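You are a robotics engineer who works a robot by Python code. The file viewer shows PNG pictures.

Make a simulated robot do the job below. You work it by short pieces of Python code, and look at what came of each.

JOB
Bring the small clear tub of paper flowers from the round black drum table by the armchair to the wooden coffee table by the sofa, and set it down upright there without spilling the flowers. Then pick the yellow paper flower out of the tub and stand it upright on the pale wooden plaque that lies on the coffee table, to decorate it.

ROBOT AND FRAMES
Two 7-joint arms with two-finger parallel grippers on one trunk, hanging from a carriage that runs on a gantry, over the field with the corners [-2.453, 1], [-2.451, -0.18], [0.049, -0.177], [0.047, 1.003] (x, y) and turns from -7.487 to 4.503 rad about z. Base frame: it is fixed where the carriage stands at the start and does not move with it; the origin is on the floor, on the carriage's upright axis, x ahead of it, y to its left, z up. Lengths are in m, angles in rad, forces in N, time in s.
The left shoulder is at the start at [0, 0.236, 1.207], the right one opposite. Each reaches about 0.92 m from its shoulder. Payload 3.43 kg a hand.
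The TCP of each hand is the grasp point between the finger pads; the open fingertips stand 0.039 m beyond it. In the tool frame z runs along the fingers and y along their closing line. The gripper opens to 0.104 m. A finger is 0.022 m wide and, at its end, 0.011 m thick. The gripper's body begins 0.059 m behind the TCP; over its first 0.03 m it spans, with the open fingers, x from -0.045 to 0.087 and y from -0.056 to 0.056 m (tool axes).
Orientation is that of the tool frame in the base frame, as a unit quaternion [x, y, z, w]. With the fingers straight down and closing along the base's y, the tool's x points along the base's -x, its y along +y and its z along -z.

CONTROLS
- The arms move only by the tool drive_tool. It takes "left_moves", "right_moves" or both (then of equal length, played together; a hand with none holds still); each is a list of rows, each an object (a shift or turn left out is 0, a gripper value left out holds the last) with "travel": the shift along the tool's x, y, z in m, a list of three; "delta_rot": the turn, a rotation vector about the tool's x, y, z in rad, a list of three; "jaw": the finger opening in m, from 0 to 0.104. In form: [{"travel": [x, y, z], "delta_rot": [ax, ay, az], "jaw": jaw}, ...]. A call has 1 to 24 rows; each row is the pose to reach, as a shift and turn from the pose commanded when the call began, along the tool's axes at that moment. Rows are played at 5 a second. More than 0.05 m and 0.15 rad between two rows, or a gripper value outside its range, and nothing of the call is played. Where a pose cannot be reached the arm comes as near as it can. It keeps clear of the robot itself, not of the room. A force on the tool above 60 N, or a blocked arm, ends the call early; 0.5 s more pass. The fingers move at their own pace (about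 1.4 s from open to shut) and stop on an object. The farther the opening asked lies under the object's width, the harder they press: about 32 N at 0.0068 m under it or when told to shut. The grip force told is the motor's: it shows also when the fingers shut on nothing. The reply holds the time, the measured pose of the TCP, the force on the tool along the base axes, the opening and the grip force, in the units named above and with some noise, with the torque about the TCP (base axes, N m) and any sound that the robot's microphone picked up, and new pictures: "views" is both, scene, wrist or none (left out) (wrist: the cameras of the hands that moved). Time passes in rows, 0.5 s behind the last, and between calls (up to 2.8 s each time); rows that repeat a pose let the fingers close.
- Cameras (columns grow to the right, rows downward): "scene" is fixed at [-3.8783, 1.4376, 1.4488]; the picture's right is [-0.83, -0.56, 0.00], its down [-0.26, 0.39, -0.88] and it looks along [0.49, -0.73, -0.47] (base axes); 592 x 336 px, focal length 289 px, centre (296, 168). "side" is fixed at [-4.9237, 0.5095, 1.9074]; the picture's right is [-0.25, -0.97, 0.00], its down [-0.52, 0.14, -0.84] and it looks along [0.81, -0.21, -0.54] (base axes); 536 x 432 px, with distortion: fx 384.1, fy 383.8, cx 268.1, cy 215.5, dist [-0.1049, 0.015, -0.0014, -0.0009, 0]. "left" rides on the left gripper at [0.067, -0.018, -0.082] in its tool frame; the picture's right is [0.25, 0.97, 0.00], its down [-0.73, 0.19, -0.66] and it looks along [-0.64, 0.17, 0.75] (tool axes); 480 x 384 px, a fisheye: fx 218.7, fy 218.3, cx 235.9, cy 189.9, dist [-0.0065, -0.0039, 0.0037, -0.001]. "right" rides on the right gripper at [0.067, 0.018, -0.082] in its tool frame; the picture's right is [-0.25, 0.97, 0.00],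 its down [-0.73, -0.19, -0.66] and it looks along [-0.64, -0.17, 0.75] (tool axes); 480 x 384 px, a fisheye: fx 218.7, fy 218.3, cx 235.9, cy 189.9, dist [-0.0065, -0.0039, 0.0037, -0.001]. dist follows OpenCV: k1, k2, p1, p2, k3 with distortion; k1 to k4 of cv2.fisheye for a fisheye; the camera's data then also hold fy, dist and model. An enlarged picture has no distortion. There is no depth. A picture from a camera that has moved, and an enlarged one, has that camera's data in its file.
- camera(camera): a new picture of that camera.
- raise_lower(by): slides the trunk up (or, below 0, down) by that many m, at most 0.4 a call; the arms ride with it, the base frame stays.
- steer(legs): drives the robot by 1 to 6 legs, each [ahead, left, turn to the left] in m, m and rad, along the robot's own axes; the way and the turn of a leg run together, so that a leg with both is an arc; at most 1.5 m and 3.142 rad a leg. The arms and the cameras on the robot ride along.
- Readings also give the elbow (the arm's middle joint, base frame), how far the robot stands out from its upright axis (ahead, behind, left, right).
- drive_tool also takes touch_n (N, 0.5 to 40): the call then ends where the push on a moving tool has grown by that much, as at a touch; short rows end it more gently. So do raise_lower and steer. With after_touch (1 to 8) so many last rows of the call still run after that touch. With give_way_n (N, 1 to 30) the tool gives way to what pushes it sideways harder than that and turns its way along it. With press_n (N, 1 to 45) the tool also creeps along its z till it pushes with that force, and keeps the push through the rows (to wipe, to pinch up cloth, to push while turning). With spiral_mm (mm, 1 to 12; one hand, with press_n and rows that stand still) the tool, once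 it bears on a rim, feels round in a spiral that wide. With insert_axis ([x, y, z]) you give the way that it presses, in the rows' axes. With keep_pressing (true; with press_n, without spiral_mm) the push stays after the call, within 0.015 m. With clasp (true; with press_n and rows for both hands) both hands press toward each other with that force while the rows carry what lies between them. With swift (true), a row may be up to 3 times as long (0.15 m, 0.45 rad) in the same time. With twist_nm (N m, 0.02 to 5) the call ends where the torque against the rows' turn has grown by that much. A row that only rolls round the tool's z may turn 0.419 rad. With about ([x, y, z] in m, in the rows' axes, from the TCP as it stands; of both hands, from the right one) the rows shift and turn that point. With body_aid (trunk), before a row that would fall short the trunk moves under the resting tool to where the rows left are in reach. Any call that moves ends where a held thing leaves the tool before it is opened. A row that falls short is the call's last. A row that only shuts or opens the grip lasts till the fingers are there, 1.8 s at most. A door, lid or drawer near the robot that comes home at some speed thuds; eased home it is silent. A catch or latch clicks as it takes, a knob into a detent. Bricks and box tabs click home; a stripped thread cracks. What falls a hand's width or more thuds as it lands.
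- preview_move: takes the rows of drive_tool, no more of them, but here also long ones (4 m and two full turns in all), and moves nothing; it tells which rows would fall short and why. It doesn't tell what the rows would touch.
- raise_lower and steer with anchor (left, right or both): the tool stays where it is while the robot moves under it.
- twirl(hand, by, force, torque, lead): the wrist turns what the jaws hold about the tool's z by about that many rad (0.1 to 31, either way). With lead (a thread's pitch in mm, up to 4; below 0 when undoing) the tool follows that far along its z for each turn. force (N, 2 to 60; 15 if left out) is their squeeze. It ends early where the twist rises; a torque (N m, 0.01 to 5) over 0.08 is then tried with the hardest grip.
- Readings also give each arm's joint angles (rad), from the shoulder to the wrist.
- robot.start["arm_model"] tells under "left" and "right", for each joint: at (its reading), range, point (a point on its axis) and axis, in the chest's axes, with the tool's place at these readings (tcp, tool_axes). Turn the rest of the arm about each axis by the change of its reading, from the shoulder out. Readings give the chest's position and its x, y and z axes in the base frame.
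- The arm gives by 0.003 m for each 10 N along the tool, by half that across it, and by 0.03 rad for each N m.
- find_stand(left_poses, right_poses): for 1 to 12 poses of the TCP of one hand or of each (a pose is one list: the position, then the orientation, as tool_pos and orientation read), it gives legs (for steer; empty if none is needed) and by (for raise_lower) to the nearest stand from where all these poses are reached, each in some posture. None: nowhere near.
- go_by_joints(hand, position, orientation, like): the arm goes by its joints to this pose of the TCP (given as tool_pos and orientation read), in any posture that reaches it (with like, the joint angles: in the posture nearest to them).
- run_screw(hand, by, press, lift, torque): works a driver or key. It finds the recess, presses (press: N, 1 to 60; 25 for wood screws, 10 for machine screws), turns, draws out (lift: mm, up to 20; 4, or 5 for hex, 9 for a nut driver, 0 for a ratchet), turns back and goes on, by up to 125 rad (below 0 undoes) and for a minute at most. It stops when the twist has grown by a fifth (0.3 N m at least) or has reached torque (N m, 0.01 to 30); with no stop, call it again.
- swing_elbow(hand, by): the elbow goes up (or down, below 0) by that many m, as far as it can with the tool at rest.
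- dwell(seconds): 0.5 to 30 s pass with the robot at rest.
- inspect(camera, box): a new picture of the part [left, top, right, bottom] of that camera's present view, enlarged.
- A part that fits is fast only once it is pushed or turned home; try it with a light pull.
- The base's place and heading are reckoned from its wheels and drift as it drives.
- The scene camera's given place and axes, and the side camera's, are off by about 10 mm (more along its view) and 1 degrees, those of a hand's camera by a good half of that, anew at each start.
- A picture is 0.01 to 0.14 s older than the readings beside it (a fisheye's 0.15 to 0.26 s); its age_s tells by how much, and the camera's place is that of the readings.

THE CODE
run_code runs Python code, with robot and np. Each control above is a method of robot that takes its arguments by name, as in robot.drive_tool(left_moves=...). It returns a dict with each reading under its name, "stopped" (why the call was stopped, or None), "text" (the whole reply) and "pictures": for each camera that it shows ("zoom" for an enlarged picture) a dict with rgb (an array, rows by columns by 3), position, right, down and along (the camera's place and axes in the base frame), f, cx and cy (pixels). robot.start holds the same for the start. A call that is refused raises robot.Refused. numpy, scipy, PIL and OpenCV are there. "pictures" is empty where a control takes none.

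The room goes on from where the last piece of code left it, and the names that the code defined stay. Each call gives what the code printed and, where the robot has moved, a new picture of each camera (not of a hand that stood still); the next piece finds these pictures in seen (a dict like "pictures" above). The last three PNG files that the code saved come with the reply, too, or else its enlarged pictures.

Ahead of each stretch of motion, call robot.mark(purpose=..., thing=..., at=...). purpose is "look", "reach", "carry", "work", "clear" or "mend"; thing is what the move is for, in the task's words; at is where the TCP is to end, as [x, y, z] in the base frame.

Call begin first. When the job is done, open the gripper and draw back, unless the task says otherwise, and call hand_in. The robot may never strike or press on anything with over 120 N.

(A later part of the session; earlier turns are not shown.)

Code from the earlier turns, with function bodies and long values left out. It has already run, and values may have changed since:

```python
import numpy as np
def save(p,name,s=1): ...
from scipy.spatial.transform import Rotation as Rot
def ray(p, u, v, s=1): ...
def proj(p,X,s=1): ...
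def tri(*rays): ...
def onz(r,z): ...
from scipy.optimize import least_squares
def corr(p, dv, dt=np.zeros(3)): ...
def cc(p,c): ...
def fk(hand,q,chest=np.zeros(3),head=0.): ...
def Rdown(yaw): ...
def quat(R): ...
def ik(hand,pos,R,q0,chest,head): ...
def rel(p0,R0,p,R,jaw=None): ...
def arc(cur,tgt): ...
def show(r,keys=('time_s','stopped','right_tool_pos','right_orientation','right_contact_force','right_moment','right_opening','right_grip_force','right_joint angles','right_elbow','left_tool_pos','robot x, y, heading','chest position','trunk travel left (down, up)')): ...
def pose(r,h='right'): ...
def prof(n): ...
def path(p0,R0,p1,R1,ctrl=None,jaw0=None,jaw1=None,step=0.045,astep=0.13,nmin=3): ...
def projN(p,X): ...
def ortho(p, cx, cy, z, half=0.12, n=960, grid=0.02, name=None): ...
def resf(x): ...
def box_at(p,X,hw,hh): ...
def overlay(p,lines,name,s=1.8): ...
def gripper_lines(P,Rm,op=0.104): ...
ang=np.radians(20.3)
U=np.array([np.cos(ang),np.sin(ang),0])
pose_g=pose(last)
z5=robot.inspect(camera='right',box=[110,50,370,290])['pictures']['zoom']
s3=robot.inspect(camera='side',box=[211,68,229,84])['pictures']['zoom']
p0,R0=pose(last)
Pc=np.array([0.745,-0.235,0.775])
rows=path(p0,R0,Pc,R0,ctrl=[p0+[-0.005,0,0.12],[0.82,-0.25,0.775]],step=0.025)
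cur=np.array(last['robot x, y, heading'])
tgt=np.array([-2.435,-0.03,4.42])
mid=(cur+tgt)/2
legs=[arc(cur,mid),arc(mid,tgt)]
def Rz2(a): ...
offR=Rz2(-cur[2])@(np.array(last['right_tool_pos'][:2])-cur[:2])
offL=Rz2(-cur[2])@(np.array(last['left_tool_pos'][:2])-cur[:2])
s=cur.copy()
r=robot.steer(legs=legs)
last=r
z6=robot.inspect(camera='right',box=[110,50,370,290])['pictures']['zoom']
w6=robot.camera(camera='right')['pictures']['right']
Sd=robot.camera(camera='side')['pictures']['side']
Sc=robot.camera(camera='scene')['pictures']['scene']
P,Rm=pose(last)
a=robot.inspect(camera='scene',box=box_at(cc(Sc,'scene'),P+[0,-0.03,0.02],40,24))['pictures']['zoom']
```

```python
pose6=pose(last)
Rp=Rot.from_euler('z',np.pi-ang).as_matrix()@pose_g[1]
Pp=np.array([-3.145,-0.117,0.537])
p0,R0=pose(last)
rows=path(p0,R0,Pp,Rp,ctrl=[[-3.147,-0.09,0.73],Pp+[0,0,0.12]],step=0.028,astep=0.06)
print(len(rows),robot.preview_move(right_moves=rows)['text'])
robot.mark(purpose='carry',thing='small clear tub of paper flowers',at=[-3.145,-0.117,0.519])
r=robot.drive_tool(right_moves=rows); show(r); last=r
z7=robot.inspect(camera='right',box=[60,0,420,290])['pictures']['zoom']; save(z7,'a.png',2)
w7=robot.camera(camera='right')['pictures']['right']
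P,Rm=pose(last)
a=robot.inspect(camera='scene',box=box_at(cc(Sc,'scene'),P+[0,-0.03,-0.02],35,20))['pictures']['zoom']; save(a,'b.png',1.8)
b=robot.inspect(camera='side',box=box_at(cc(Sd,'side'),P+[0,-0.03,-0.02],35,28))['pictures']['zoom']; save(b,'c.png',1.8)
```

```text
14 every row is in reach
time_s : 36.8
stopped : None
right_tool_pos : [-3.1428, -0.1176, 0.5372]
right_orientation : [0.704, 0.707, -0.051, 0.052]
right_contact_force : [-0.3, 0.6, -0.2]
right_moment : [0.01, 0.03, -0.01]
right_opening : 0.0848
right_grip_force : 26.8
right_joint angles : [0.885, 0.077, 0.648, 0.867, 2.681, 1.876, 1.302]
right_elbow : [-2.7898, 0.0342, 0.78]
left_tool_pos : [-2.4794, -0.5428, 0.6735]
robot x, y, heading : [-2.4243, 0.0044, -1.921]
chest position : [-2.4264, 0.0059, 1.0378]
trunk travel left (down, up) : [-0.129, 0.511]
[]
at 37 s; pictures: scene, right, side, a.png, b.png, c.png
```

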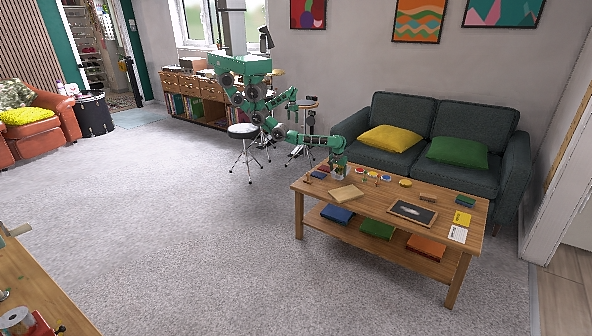

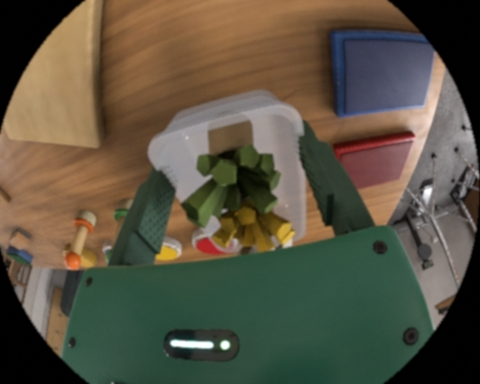

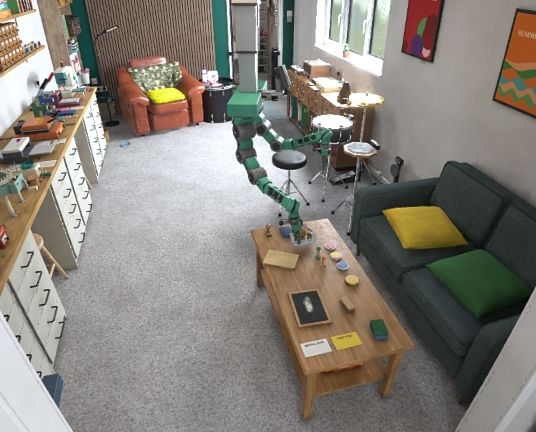

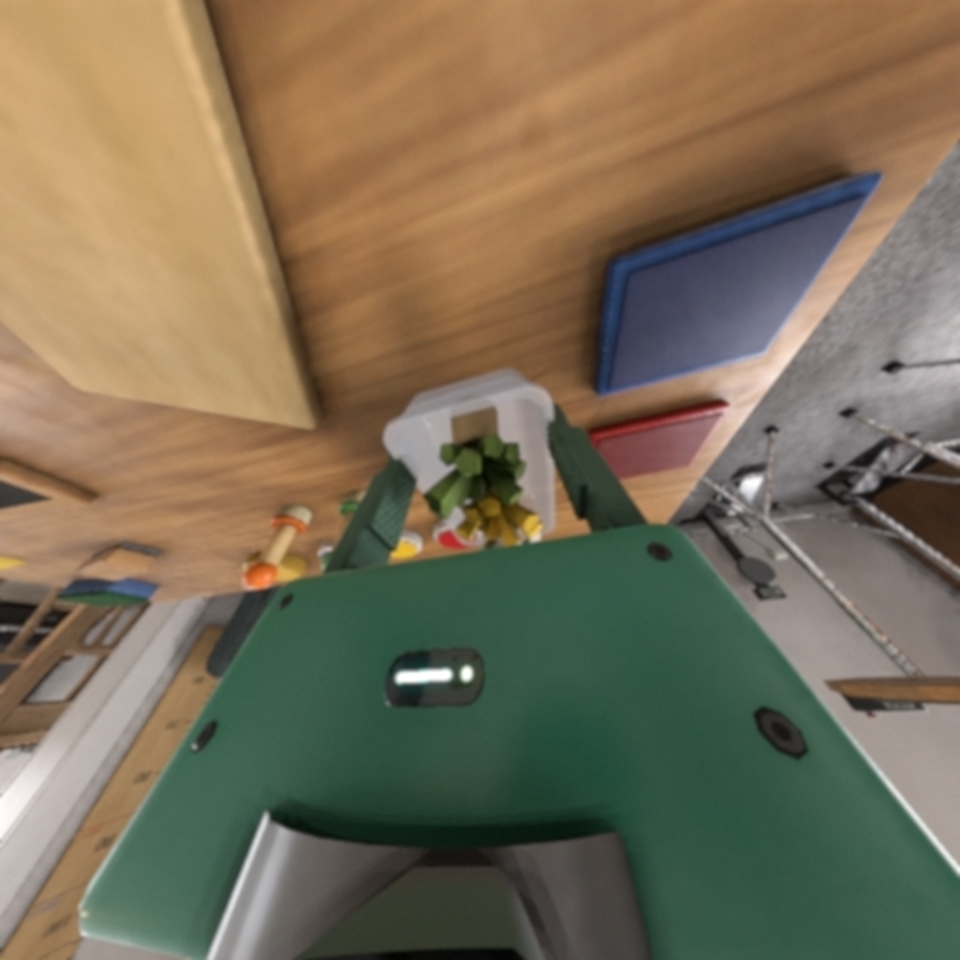

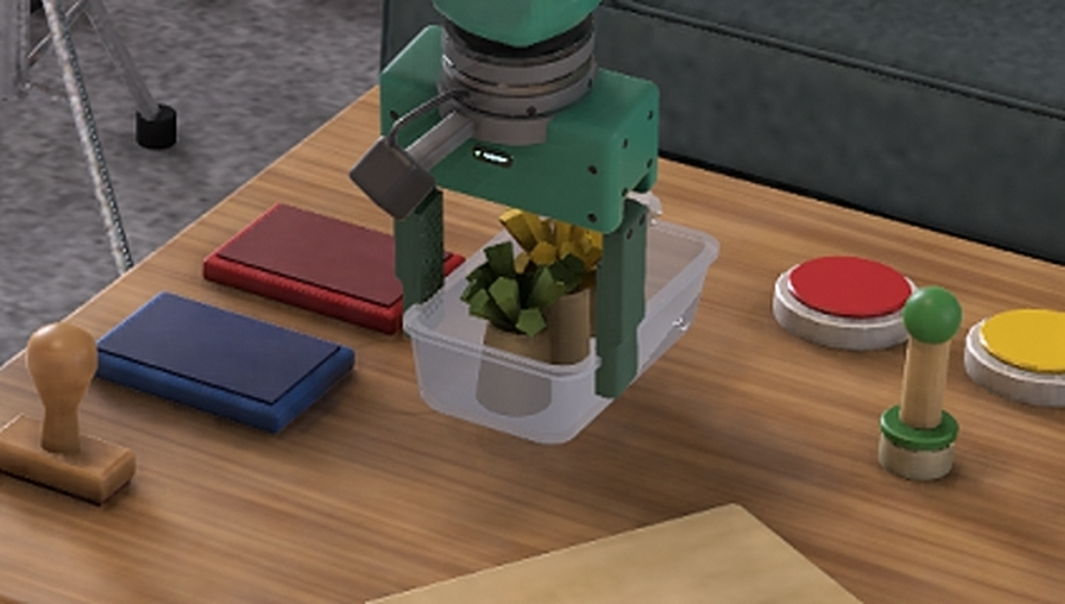

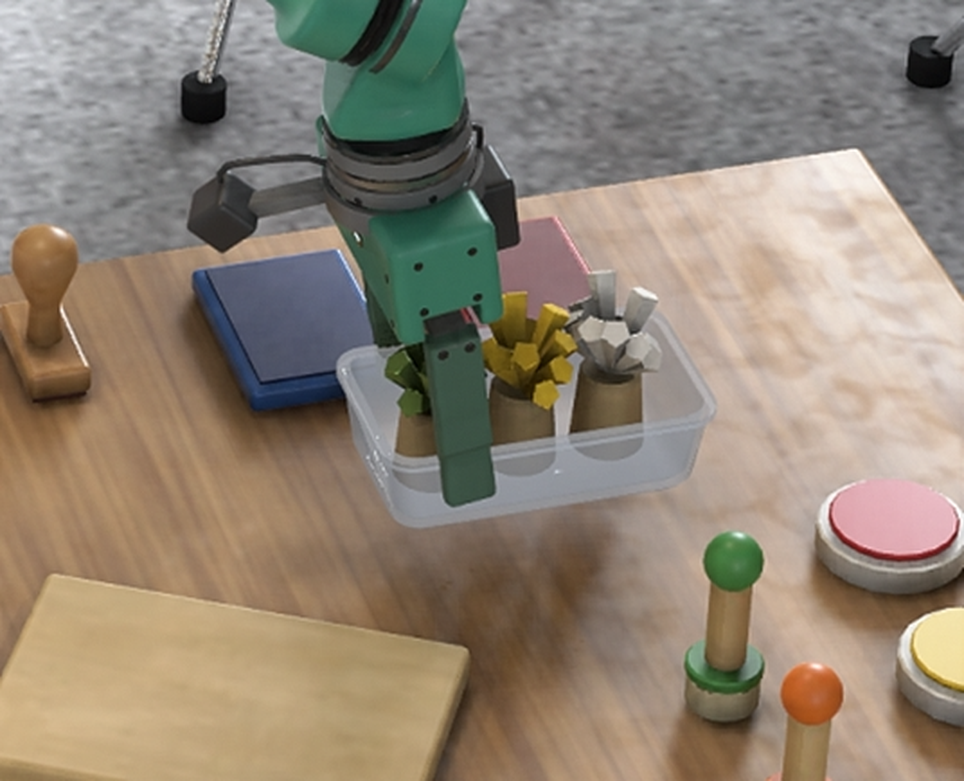

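```python
A6,A7=cc(z6,'right'),cc(z7,'right')
for n,u,v in [('plq2 top',(249,392),(312,427)),('plq3 top',(51,281),(78,390)),('oball',(64,536),(260,575)),('blue top far-left',(513,457),(607,391))]:
    print(n,tri(ray(A6,*u,2),ray(A7,*v,2)))
Ca,Sb=cc(a,'scene'),cc(b,'side')
for n,u,v in [('plq2 top',(735,504),(468,648)),('gball',(933,314),(733,561)),('finger tip outer mid',(613,395),(469,503)),('blue corner bottom',(277,432),(255,411))]:
    print(n,tri(ray(Ca,*u,1.8),ray(Sb,*v,1.8)))
P,Rm=pose(last)
print('finger tip expected',[P+Rm@np.array([0,s*0.0535,0.039]) for s in(1,-1)])
```

```text
plq2 top (array([-3.2606, -0.1   ,  0.4753]), array([0.001, 0.001]))
plq3 top (array([-3.3709, -0.0377,  0.4765]), array([0.0011, 0.0011]))
oball (array([-3.3935, -0.2049,  0.534 ]), array([0.0008, 0.0008]))
blue top far-left (array([-3.0651, -0.1098,  0.5059]), array([0.0018, 0.0018]))
plq2 top (array([-3.2592, -0.1016,  0.4771]), array([0.0003, 0.0003]))
gball (array([-3.3015, -0.2021,  0.5373]), array([0., 0.]))
finger tip outer mid (array([-3.1885, -0.1243,  0.4983]), array([0.0005, 0.0005]))
blue corner bottom (array([-3.053 , -0.0668,  0.4628]), array([0.0001, 0.0001]))
finger tip expected [array([-3.0892, -0.123 ,  0.4987]), array([-3.1962, -0.1235,  0.4986])]
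at 37 s; pictures: none, as the robot has not moved
```

```python
p0,R0=pose(last)
ds=[0.004,0.008,0.011]+list(np.arange(0.0125,0.0251,0.00125))
rows=[rel(p0,R0,p0-[0,0,d],R0) for d in ds]
r=robot.drive_tool(right_moves=rows,touch_n=2.5); show(r); last=r
P,Rm=pose(last)
a=robot.inspect(camera='scene',box=box_at(cc(Sc,'scene'),P+[0,-0.03,-0.02],25,14))['pictures']['zoom']; save(a,'b.png',1.8)
b=robot.inspect(camera='side',box=box_at(cc(Sd,'side'),P+[0,-0.03,-0.02],22,18))['pictures']['zoom']; save(b,'c.png',1.8)
```

```text
time_s : 39.1
stopped : stopped in row 9 (right hand): the force on the tool changed by as much as was asked; the commanded pose now lies on the row's line, as far along as the tool got
right_tool_pos : [-3.1436, -0.1161, 0.5208]
right_orientation : [0.704, 0.707, -0.049, 0.052]
right_contact_force : [-0.4, 0.1, 0.4]
right_moment : [0.05, -0.03, 0.0]
right_opening : 0.0848
right_grip_force : 27.8
right_joint angles : [0.887, 0.098, 0.609, 0.843, 2.705, 1.822, 1.321]
right_elbow : [-2.7898, 0.0391, 0.7793]
left_tool_pos : [-2.4796, -0.5429, 0.6736]
robot x, y, heading : [-2.4243, 0.0044, -1.921]
chest position : [-2.4266, 0.0058, 1.0378]
trunk travel left (down, up) : [-0.131, 0.509]
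[]
at 39 s; pictures: scene, right, side, b.png, c.png
```

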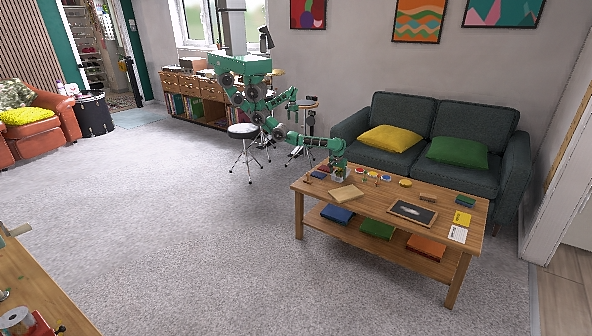

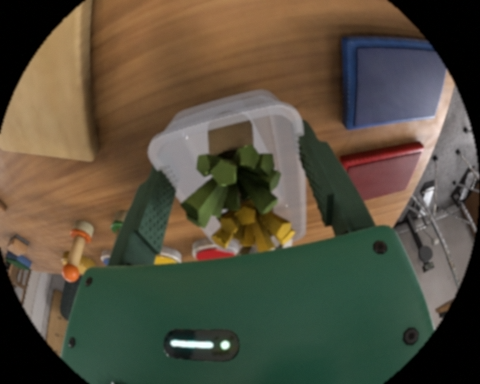

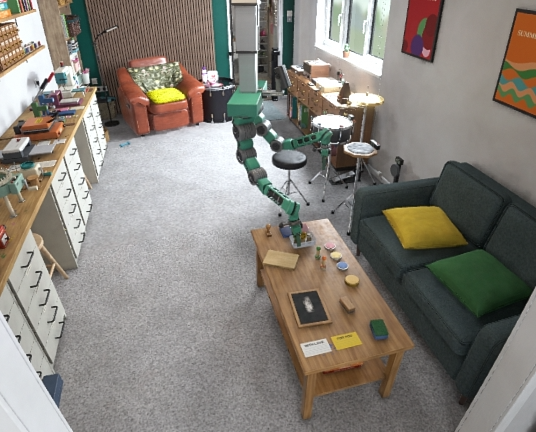

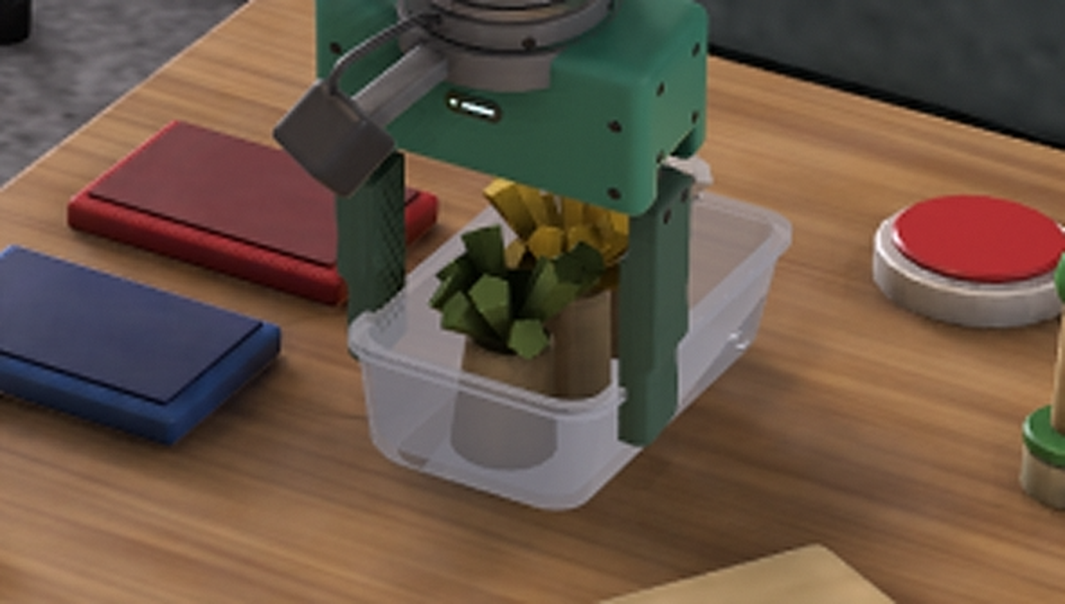

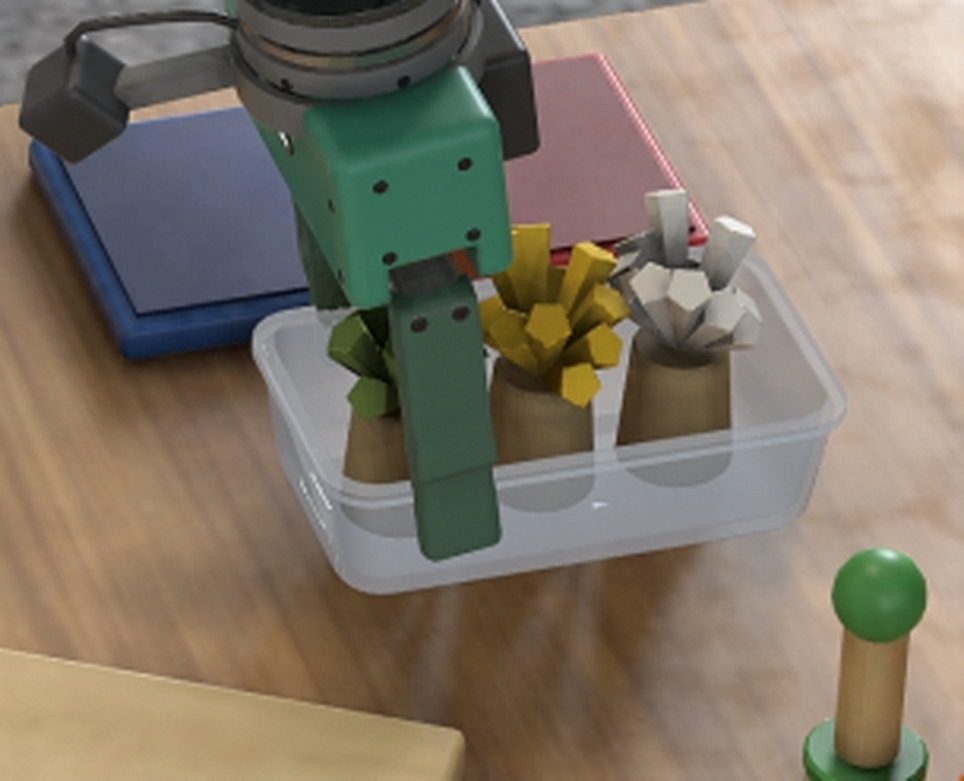

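```python
pose_rel=pose(last)
robot.mark(purpose='clear',thing='small clear tub of paper flowers',at=[-3.144,-0.158,0.61])
p0,R0=pose(last)
Rf=Rdown(1.5*np.pi)
Pf=np.array([-3.144,-0.158,0.61])
rows=[{'jaw':0.104}]+path(p0,R0,Pf,Rf,ctrl=[p0+[0,0,0.06]],step=0.025,astep=0.05)
print(len(rows),robot.preview_move(right_moves=rows)['text'])
r=robot.drive_tool(right_moves=rows); show(r); last=r
w8=robot.camera(camera='right')['pictures']['right']
c=proj(cc(w8,'right'),[-3.144,-0.159,0.52]); print(c)
z8=robot.inspect(camera='right',box=[int(c[0]-85),int(c[1]-85),int(c[0]+85),int(c[1]+85)])['pictures']['zoom']; save(z8,'a.png',2)
a8=robot.inspect(camera='scene',box=box_at(cc(Sc,'scene'),[-3.144,-0.159,0.51],20,12))['pictures']['zoom']; save(a8,'b.png',1.8)
b8=robot.inspect(camera='side',box=box_at(cc(Sd,'side'),[-3.144,-0.159,0.51],18,14))['pictures']['zoom']; save(b8,'c.png',1.8)
```

```text
8 every row is in reach
time_s : 41.8
stopped : None
right_tool_pos : [-3.1436, -0.159, 0.6088]
right_orientation : [0.706, 0.708, 0.002, 0.002]
right_contact_force : [0.2, -0.2, -0.2]
right_moment : [-0.03, 0.03, 0.03]
right_opening : 0.1037
right_grip_force : 0.1
right_joint angles : [0.763, 0.162, 0.738, 0.813, 2.409, 2.129, 1.293]
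right_elbow : [-2.804, 0.0068, 0.8045]
left_tool_pos : [-2.4799, -0.5431, 0.6737]
robot x, y, heading : [-2.4243, 0.0044, -1.921]
chest position : [-2.4268, 0.0057, 1.0378]
trunk travel left (down, up) : [-0.131, 0.509]
[]
[231.0879 119.2423]
at 42 s; pictures: scene, right, side, a.png, b.png, c.png
```

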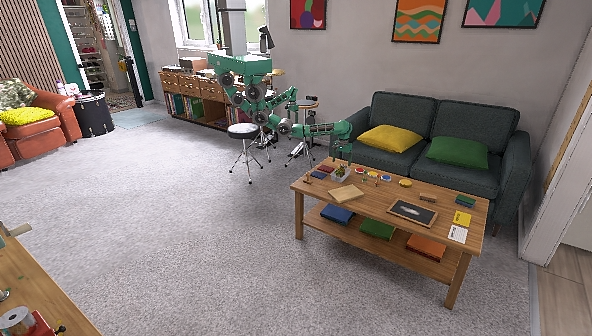

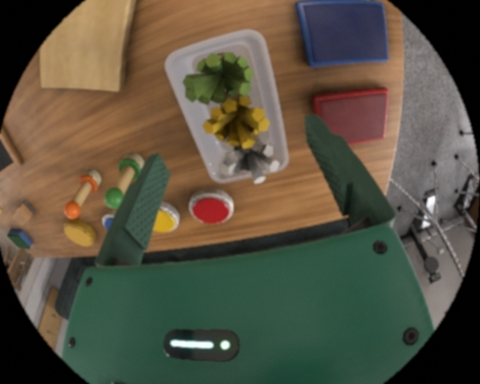

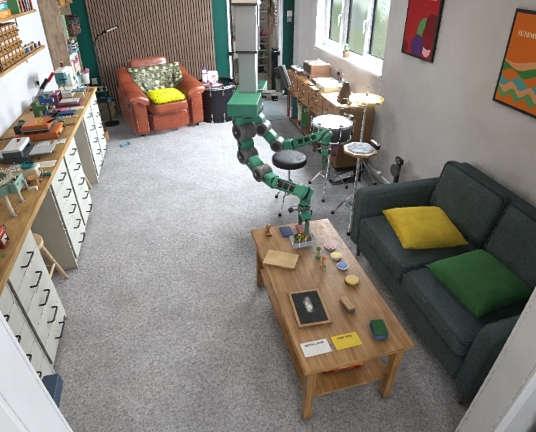

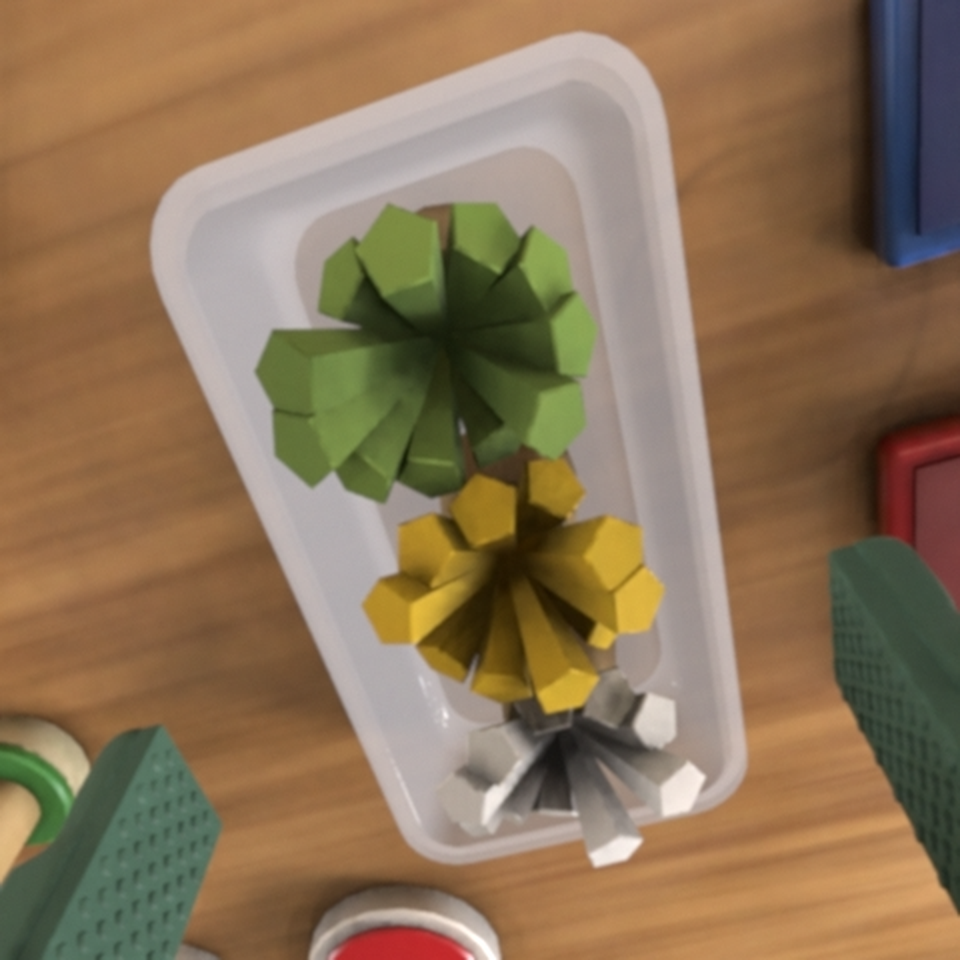

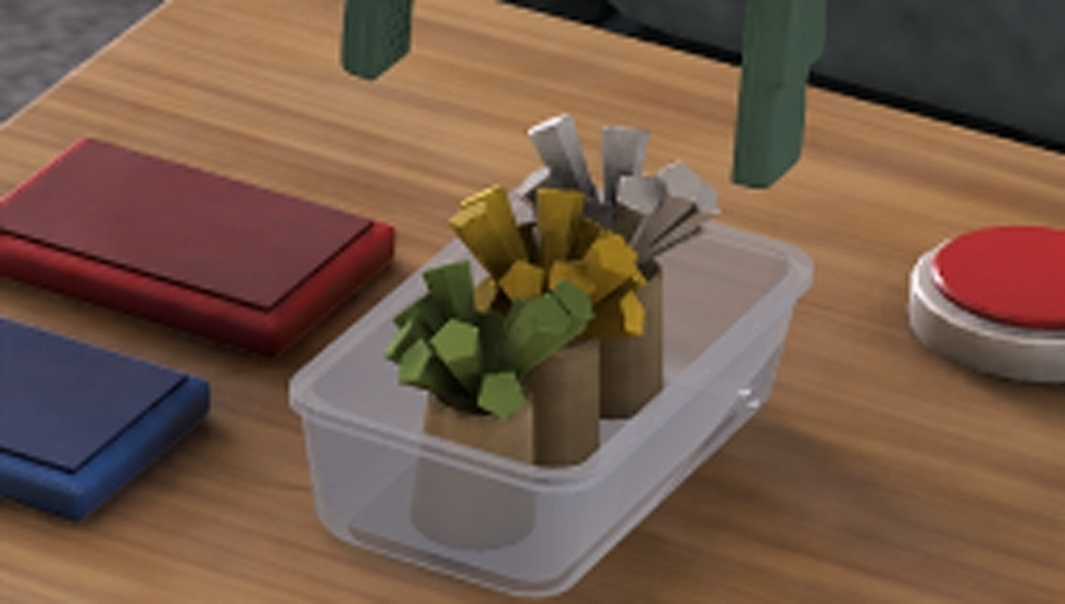

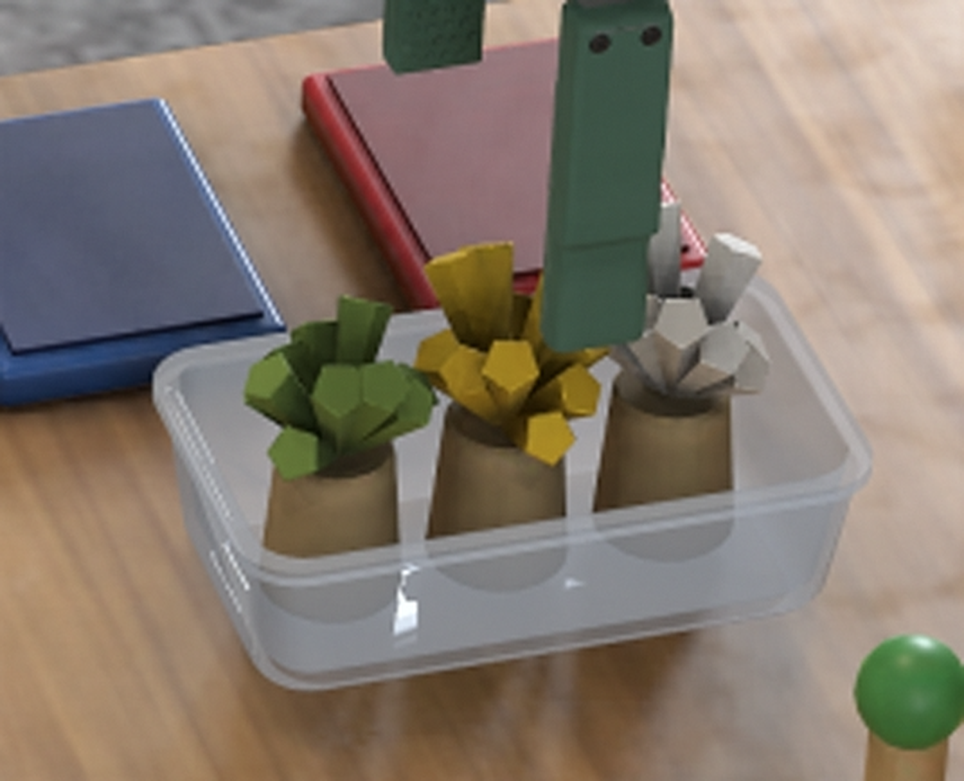

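```python
pose8=pose(last); P,Rm=pose8
W,Ca,Sb=cc(z8,'right'),cc(a8,'scene'),cc(b8,'side')
ob={'A':[(0,484,509),(1,523,278),(2,440,355)],
'B':[(0,556,488),(1,487,295)],
'C':[(0,615,553),(1,468,215),(2,445,262)],
'D':[(0,636,600),(1,487,193),(2,487,250)],
'F':[(0,567,690),(1,560,195)],
'G':[(0,502,692),(2,578,388)],
'H':[(0,445,665),(1,632,313),(2,549,437)],
'I':[(0,393,609),(1,615,258),(2,510,362)],
'J':[(0,425,550),(1,570,277),(2,460,370)],
'g_a':[(0,397,248),(1,456,343),(2,268,380)],
'g_b':[(0,340,277),(1,501,394),(2,295,451)],
'w_a':[(0,614,848),(1,625,133),(2,735,245)],
'red':[(0,882,440),(1,275,352),(2,425,300)],
'ftip':[(1,768,181),(2,595,347)],
}
ob.pop('red')
nm=list(ob); PP=[W,Ca,Sb]; SS=[2,1.8,1.8]
X0=np.array([tri(*[ray(PP[i],u,v,SS[i]) for i,u,v in ob[n]])[0] for n in nm])
def shifted(p,d):
    q=dict(p); q['position']=p['position']+d; return q
def resf(x):
    Q=[W,shifted(Ca,x[:3]+x[3:6]),shifted(Sb,x[:3]+x[6:9])]; X=dict(zip(nm,x[9:].reshape(-1,3)))
    r=list(x[:3]/[0.006,0.006,0.002])+list(x[3:9]/0.0015)
    for n in nm:
        for i,u,v in ob[n]: r+=list((proj(Q[i],X[n],SS[i])-[u,v])/4)
    r+=list((X['ftip']-(P+Rm@np.array([0,-0.061 if Rm[0,1]>0 else 0.061,0.039])))/0.0015)
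    return np.array(r)
s3_=least_squares(resf,np.r_[np.zeros(9),X0.ravel()],loss='soft_l1')
print(s3_.cost,s3_.x[:9],np.abs(s3_.fun).max())
PX=dict(zip(nm,s3_.x[9:].reshape(-1,3)))
for n in nm: print(n,PX[n])
dSc=s3_.x[:3]+s3_.x[3:6]; dSd=s3_.x[:3]+s3_.x[6:9]
Ca2,Sb2=shifted(Ca,dSc),shifted(Sb,dSd)
def circ(c,r,z): return [[c[0]+r*np.cos(t),c[1]+r*np.sin(t),z] for t in np.linspace(0,2*np.pi,40)]
print('yellow apex',[onz(ray(W,512,565,2),z) for z in(0.50,0.505,0.51,0.515)])
print('yellow base front',onz(ray(Sb2,497,591,1.8),0.463),'sides',onz(ray(Sb2,424,545,1.8),0.463),onz(ray(Sb2,568,540,1.8),0.463))
yc=[-3.1445,-0.1595]
Ls=[circ(yc,0.018,0.463),circ(yc,0.0145,0.512)]
overlay(Sb2,Ls,'a.png'); overlay(Ca2,Ls,'b.png')
ortho(W,-3.144,-0.16,0.506,half=0.09,grid=0.01,name='c.png')
```

```text
27.23211039105633 [ 0.001   0.0008  0.      0.0001  0.      0.     -0.      0.      0.    ] 7.507514168552262
A [-3.1409 -0.1443  0.527 ]
B [-3.1281 -0.1468  0.518 ]
C [-3.1195 -0.1535  0.537 ]
D [-3.118  -0.1636  0.5378]
F [-3.1338 -0.1782  0.5365]
G [-3.1481 -0.1814  0.5162]
H [-3.159  -0.1742  0.5103]
I [-3.1613 -0.1544  0.5362]
J [-3.1529 -0.1466  0.5308]
g_a [-3.1426 -0.1026  0.528 ]
g_b [-3.1548 -0.1052  0.5154]
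w_a [-3.1325 -0.2198  0.5376]
ftip [-3.2024 -0.1593  0.5692]
yellow apex [array([-3.1414, -0.1657,  0.5   ]), array([-3.1409, -0.1638,  0.505 ]), array([-3.1404, -0.1618,  0.51  ]), array([-3.1399, -0.1599,  0.515 ])]
yellow base front [-3.1521 -0.1587  0.463 ] sides [-3.1308 -0.1476  0.463 ] [-3.1374 -0.1814  0.463 ]
at 42 s; pictures: a.png, b.png, c.png
```

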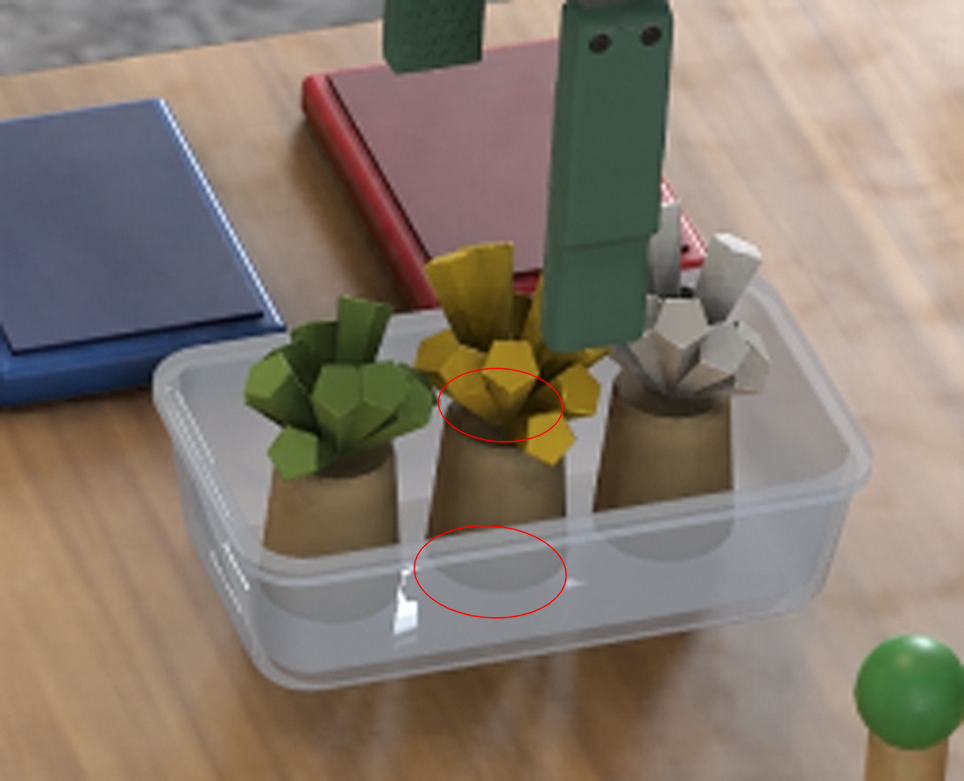

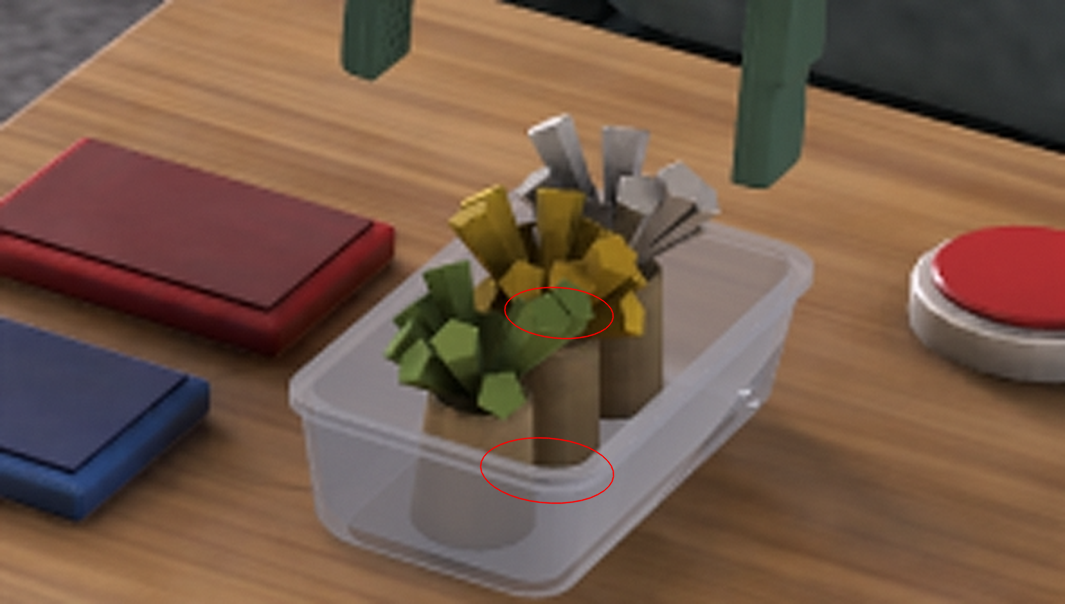

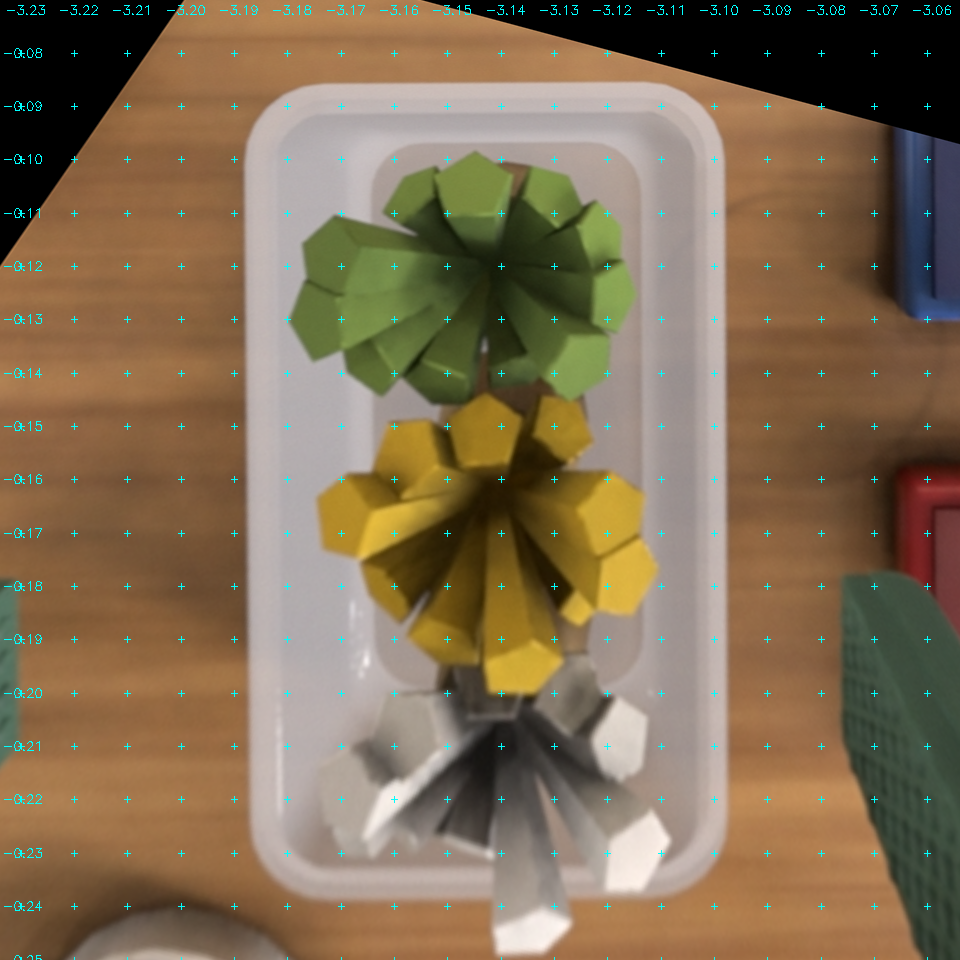

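```python
Py=np.array([-3.1395,-0.1605,0.550])
robot.mark(purpose='reach',thing='yellow paper flower',at=[float(x) for x in Py])
p0,R0=pose(last)
rows=path(p0,R0,Py,Rf,ctrl=[Py+[0,0,0.045]],step=0.015,jaw1=0.068)
print(len(rows))
r=robot.drive_tool(right_moves=rows,touch_n=4); show(r); last=r
z9=robot.inspect(camera='right',box=[140,70,340,270])['pictures']['zoom']; save(z9,'a.png',2)
a9=robot.inspect(camera='scene',box=box_at(cc(Sc,'scene'),[-3.144,-0.159,0.51],20,12))['pictures']['zoom']; save(a9,'b.png',1.8)
b9=robot.inspect(camera='side',box=box_at(cc(Sd,'side'),[-3.144,-0.159,0.51],18,14))['pictures']['zoom']; save(b9,'c.png',1.8)
```

```text
6
time_s : 44.7
stopped : None
right_tool_pos : [-3.1393, -0.1605, 0.5502]
right_orientation : [0.706, 0.708, -0.001, -0.003]
right_contact_force : [0.5, 0.5, 0.2]
right_moment : [0.01, 0.01, -0.01]
right_opening : 0.0676
right_grip_force : 0.1
right_joint angles : [0.754, 0.185, 0.613, 0.798, 2.505, 1.943, 1.403]
right_elbow : [-2.8011, 0.01, 0.7935]
left_tool_pos : [-2.4797, -0.5429, 0.6736]
robot x, y, heading : [-2.4243, 0.0044, -1.921]
chest position : [-2.4267, 0.0058, 1.0378]
trunk travel left (down, up) : [-0.131, 0.509]
[]
at 45 s; pictures: scene, right, side, a.png, b.png, c.png
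```

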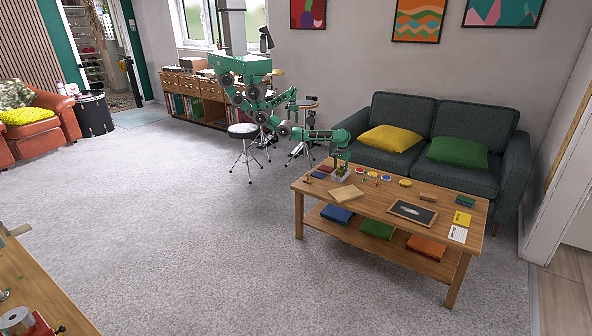

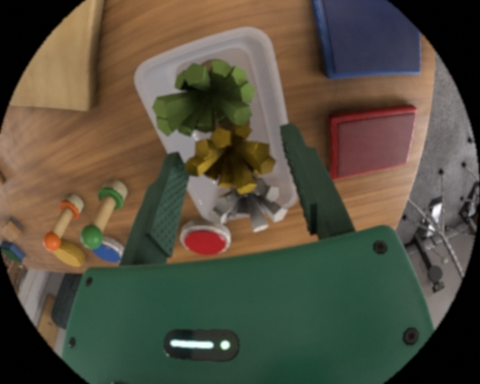

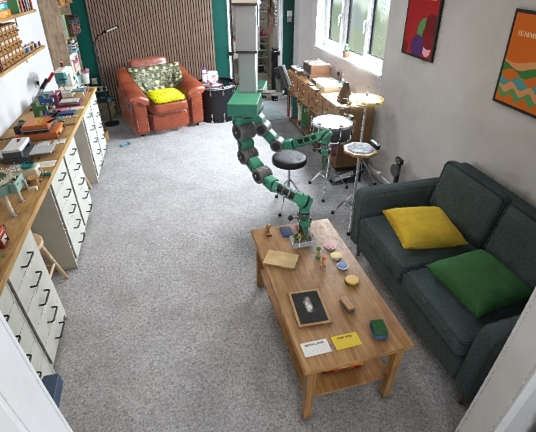

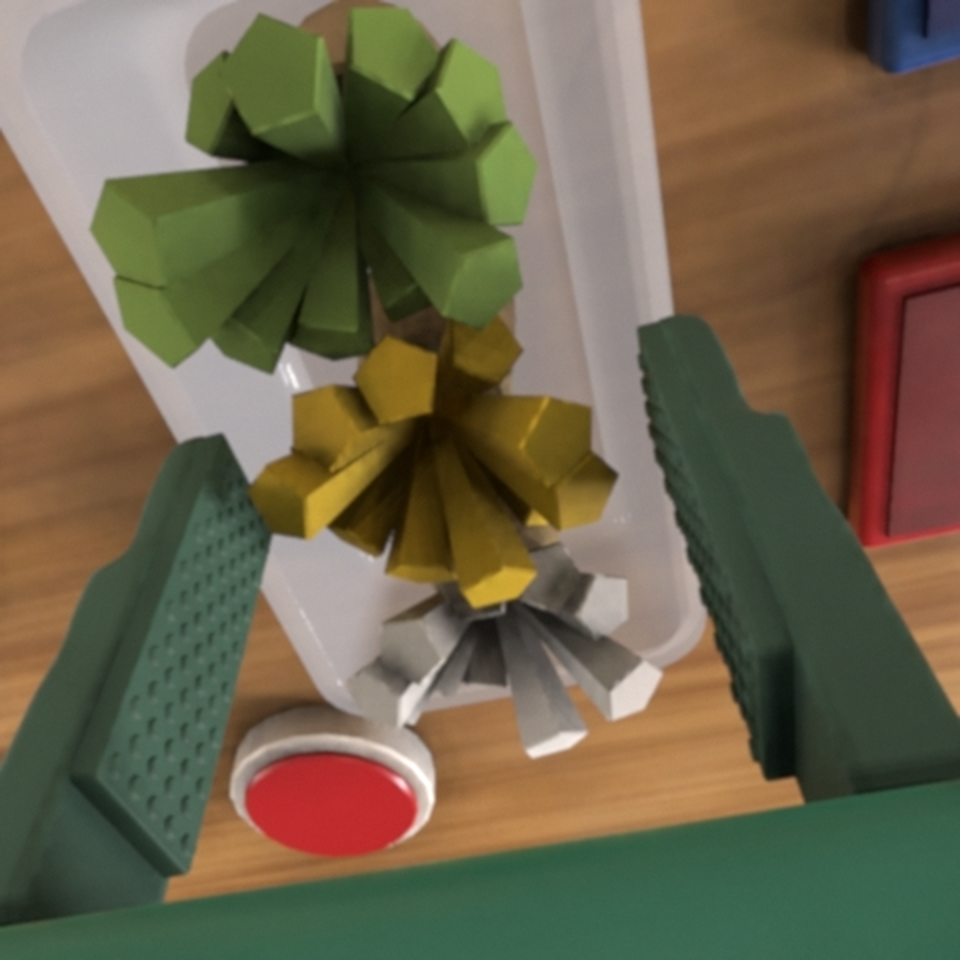

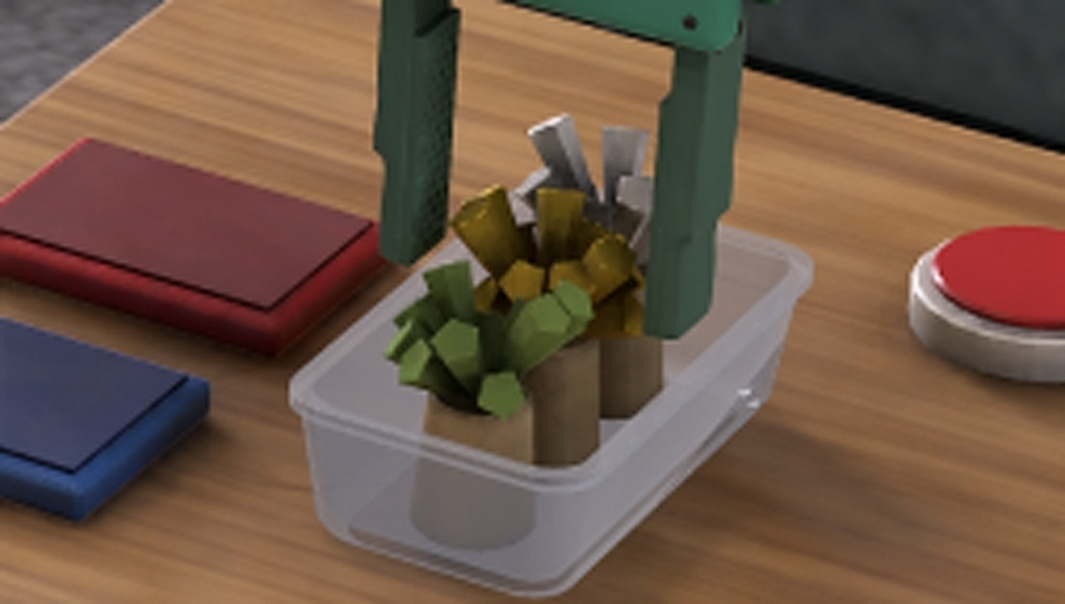

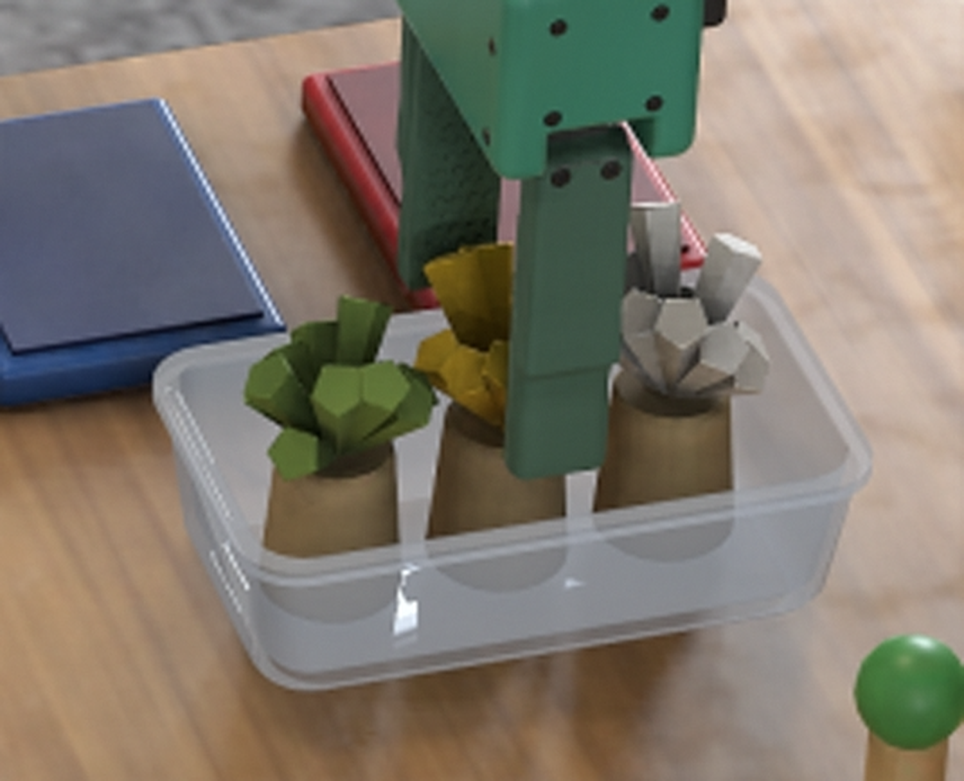

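```python
def look3(X,sc=1.0):
    global zz,aa,bb
    zz=robot.inspect(camera='right',box=[140,70,340,270])['pictures']['zoom']; save(zz,'a.png',2)
    aa=robot.inspect(camera='scene',box=box_at(cc(Sc,'scene'),X,20*sc,12*sc))['pictures']['zoom']; save(aa,'b.png',1.8)
    bb=robot.inspect(camera='side',box=box_at(cc(Sd,'side'),X,18*sc,14*sc))['pictures']['zoom']; save(bb,'c.png',1.8)
r=robot.drive_tool(right_moves=[{'jaw':0.044}]); show(r); last=r
look3([-3.144,-0.159,0.51])
```

```text
time_s : 45.7
stopped : None
right_tool_pos : [-3.1391, -0.1605, 0.5503]
right_orientation : [0.709, 0.705, 0.0, -0.003]
right_contact_force : [-0.4, 0.3, -0.5]
right_moment : [0.02, -0.02, 0.02]
right_opening : 0.0432
right_grip_force : 0.0
right_joint angles : [0.754, 0.185, 0.613, 0.799, 2.505, 1.943, 1.412]
right_elbow : [-2.8011, 0.01, 0.7935]
left_tool_pos : [-2.4796, -0.5429, 0.6736]
robot x, y, heading : [-2.4243, 0.0044, -1.921]
chest position : [-2.4266, 0.0058, 1.0378]
trunk travel left (down, up) : [-0.131, 0.509]
[]
at 46 s; pictures: scene, right, side, a.png, b.png, c.png
```

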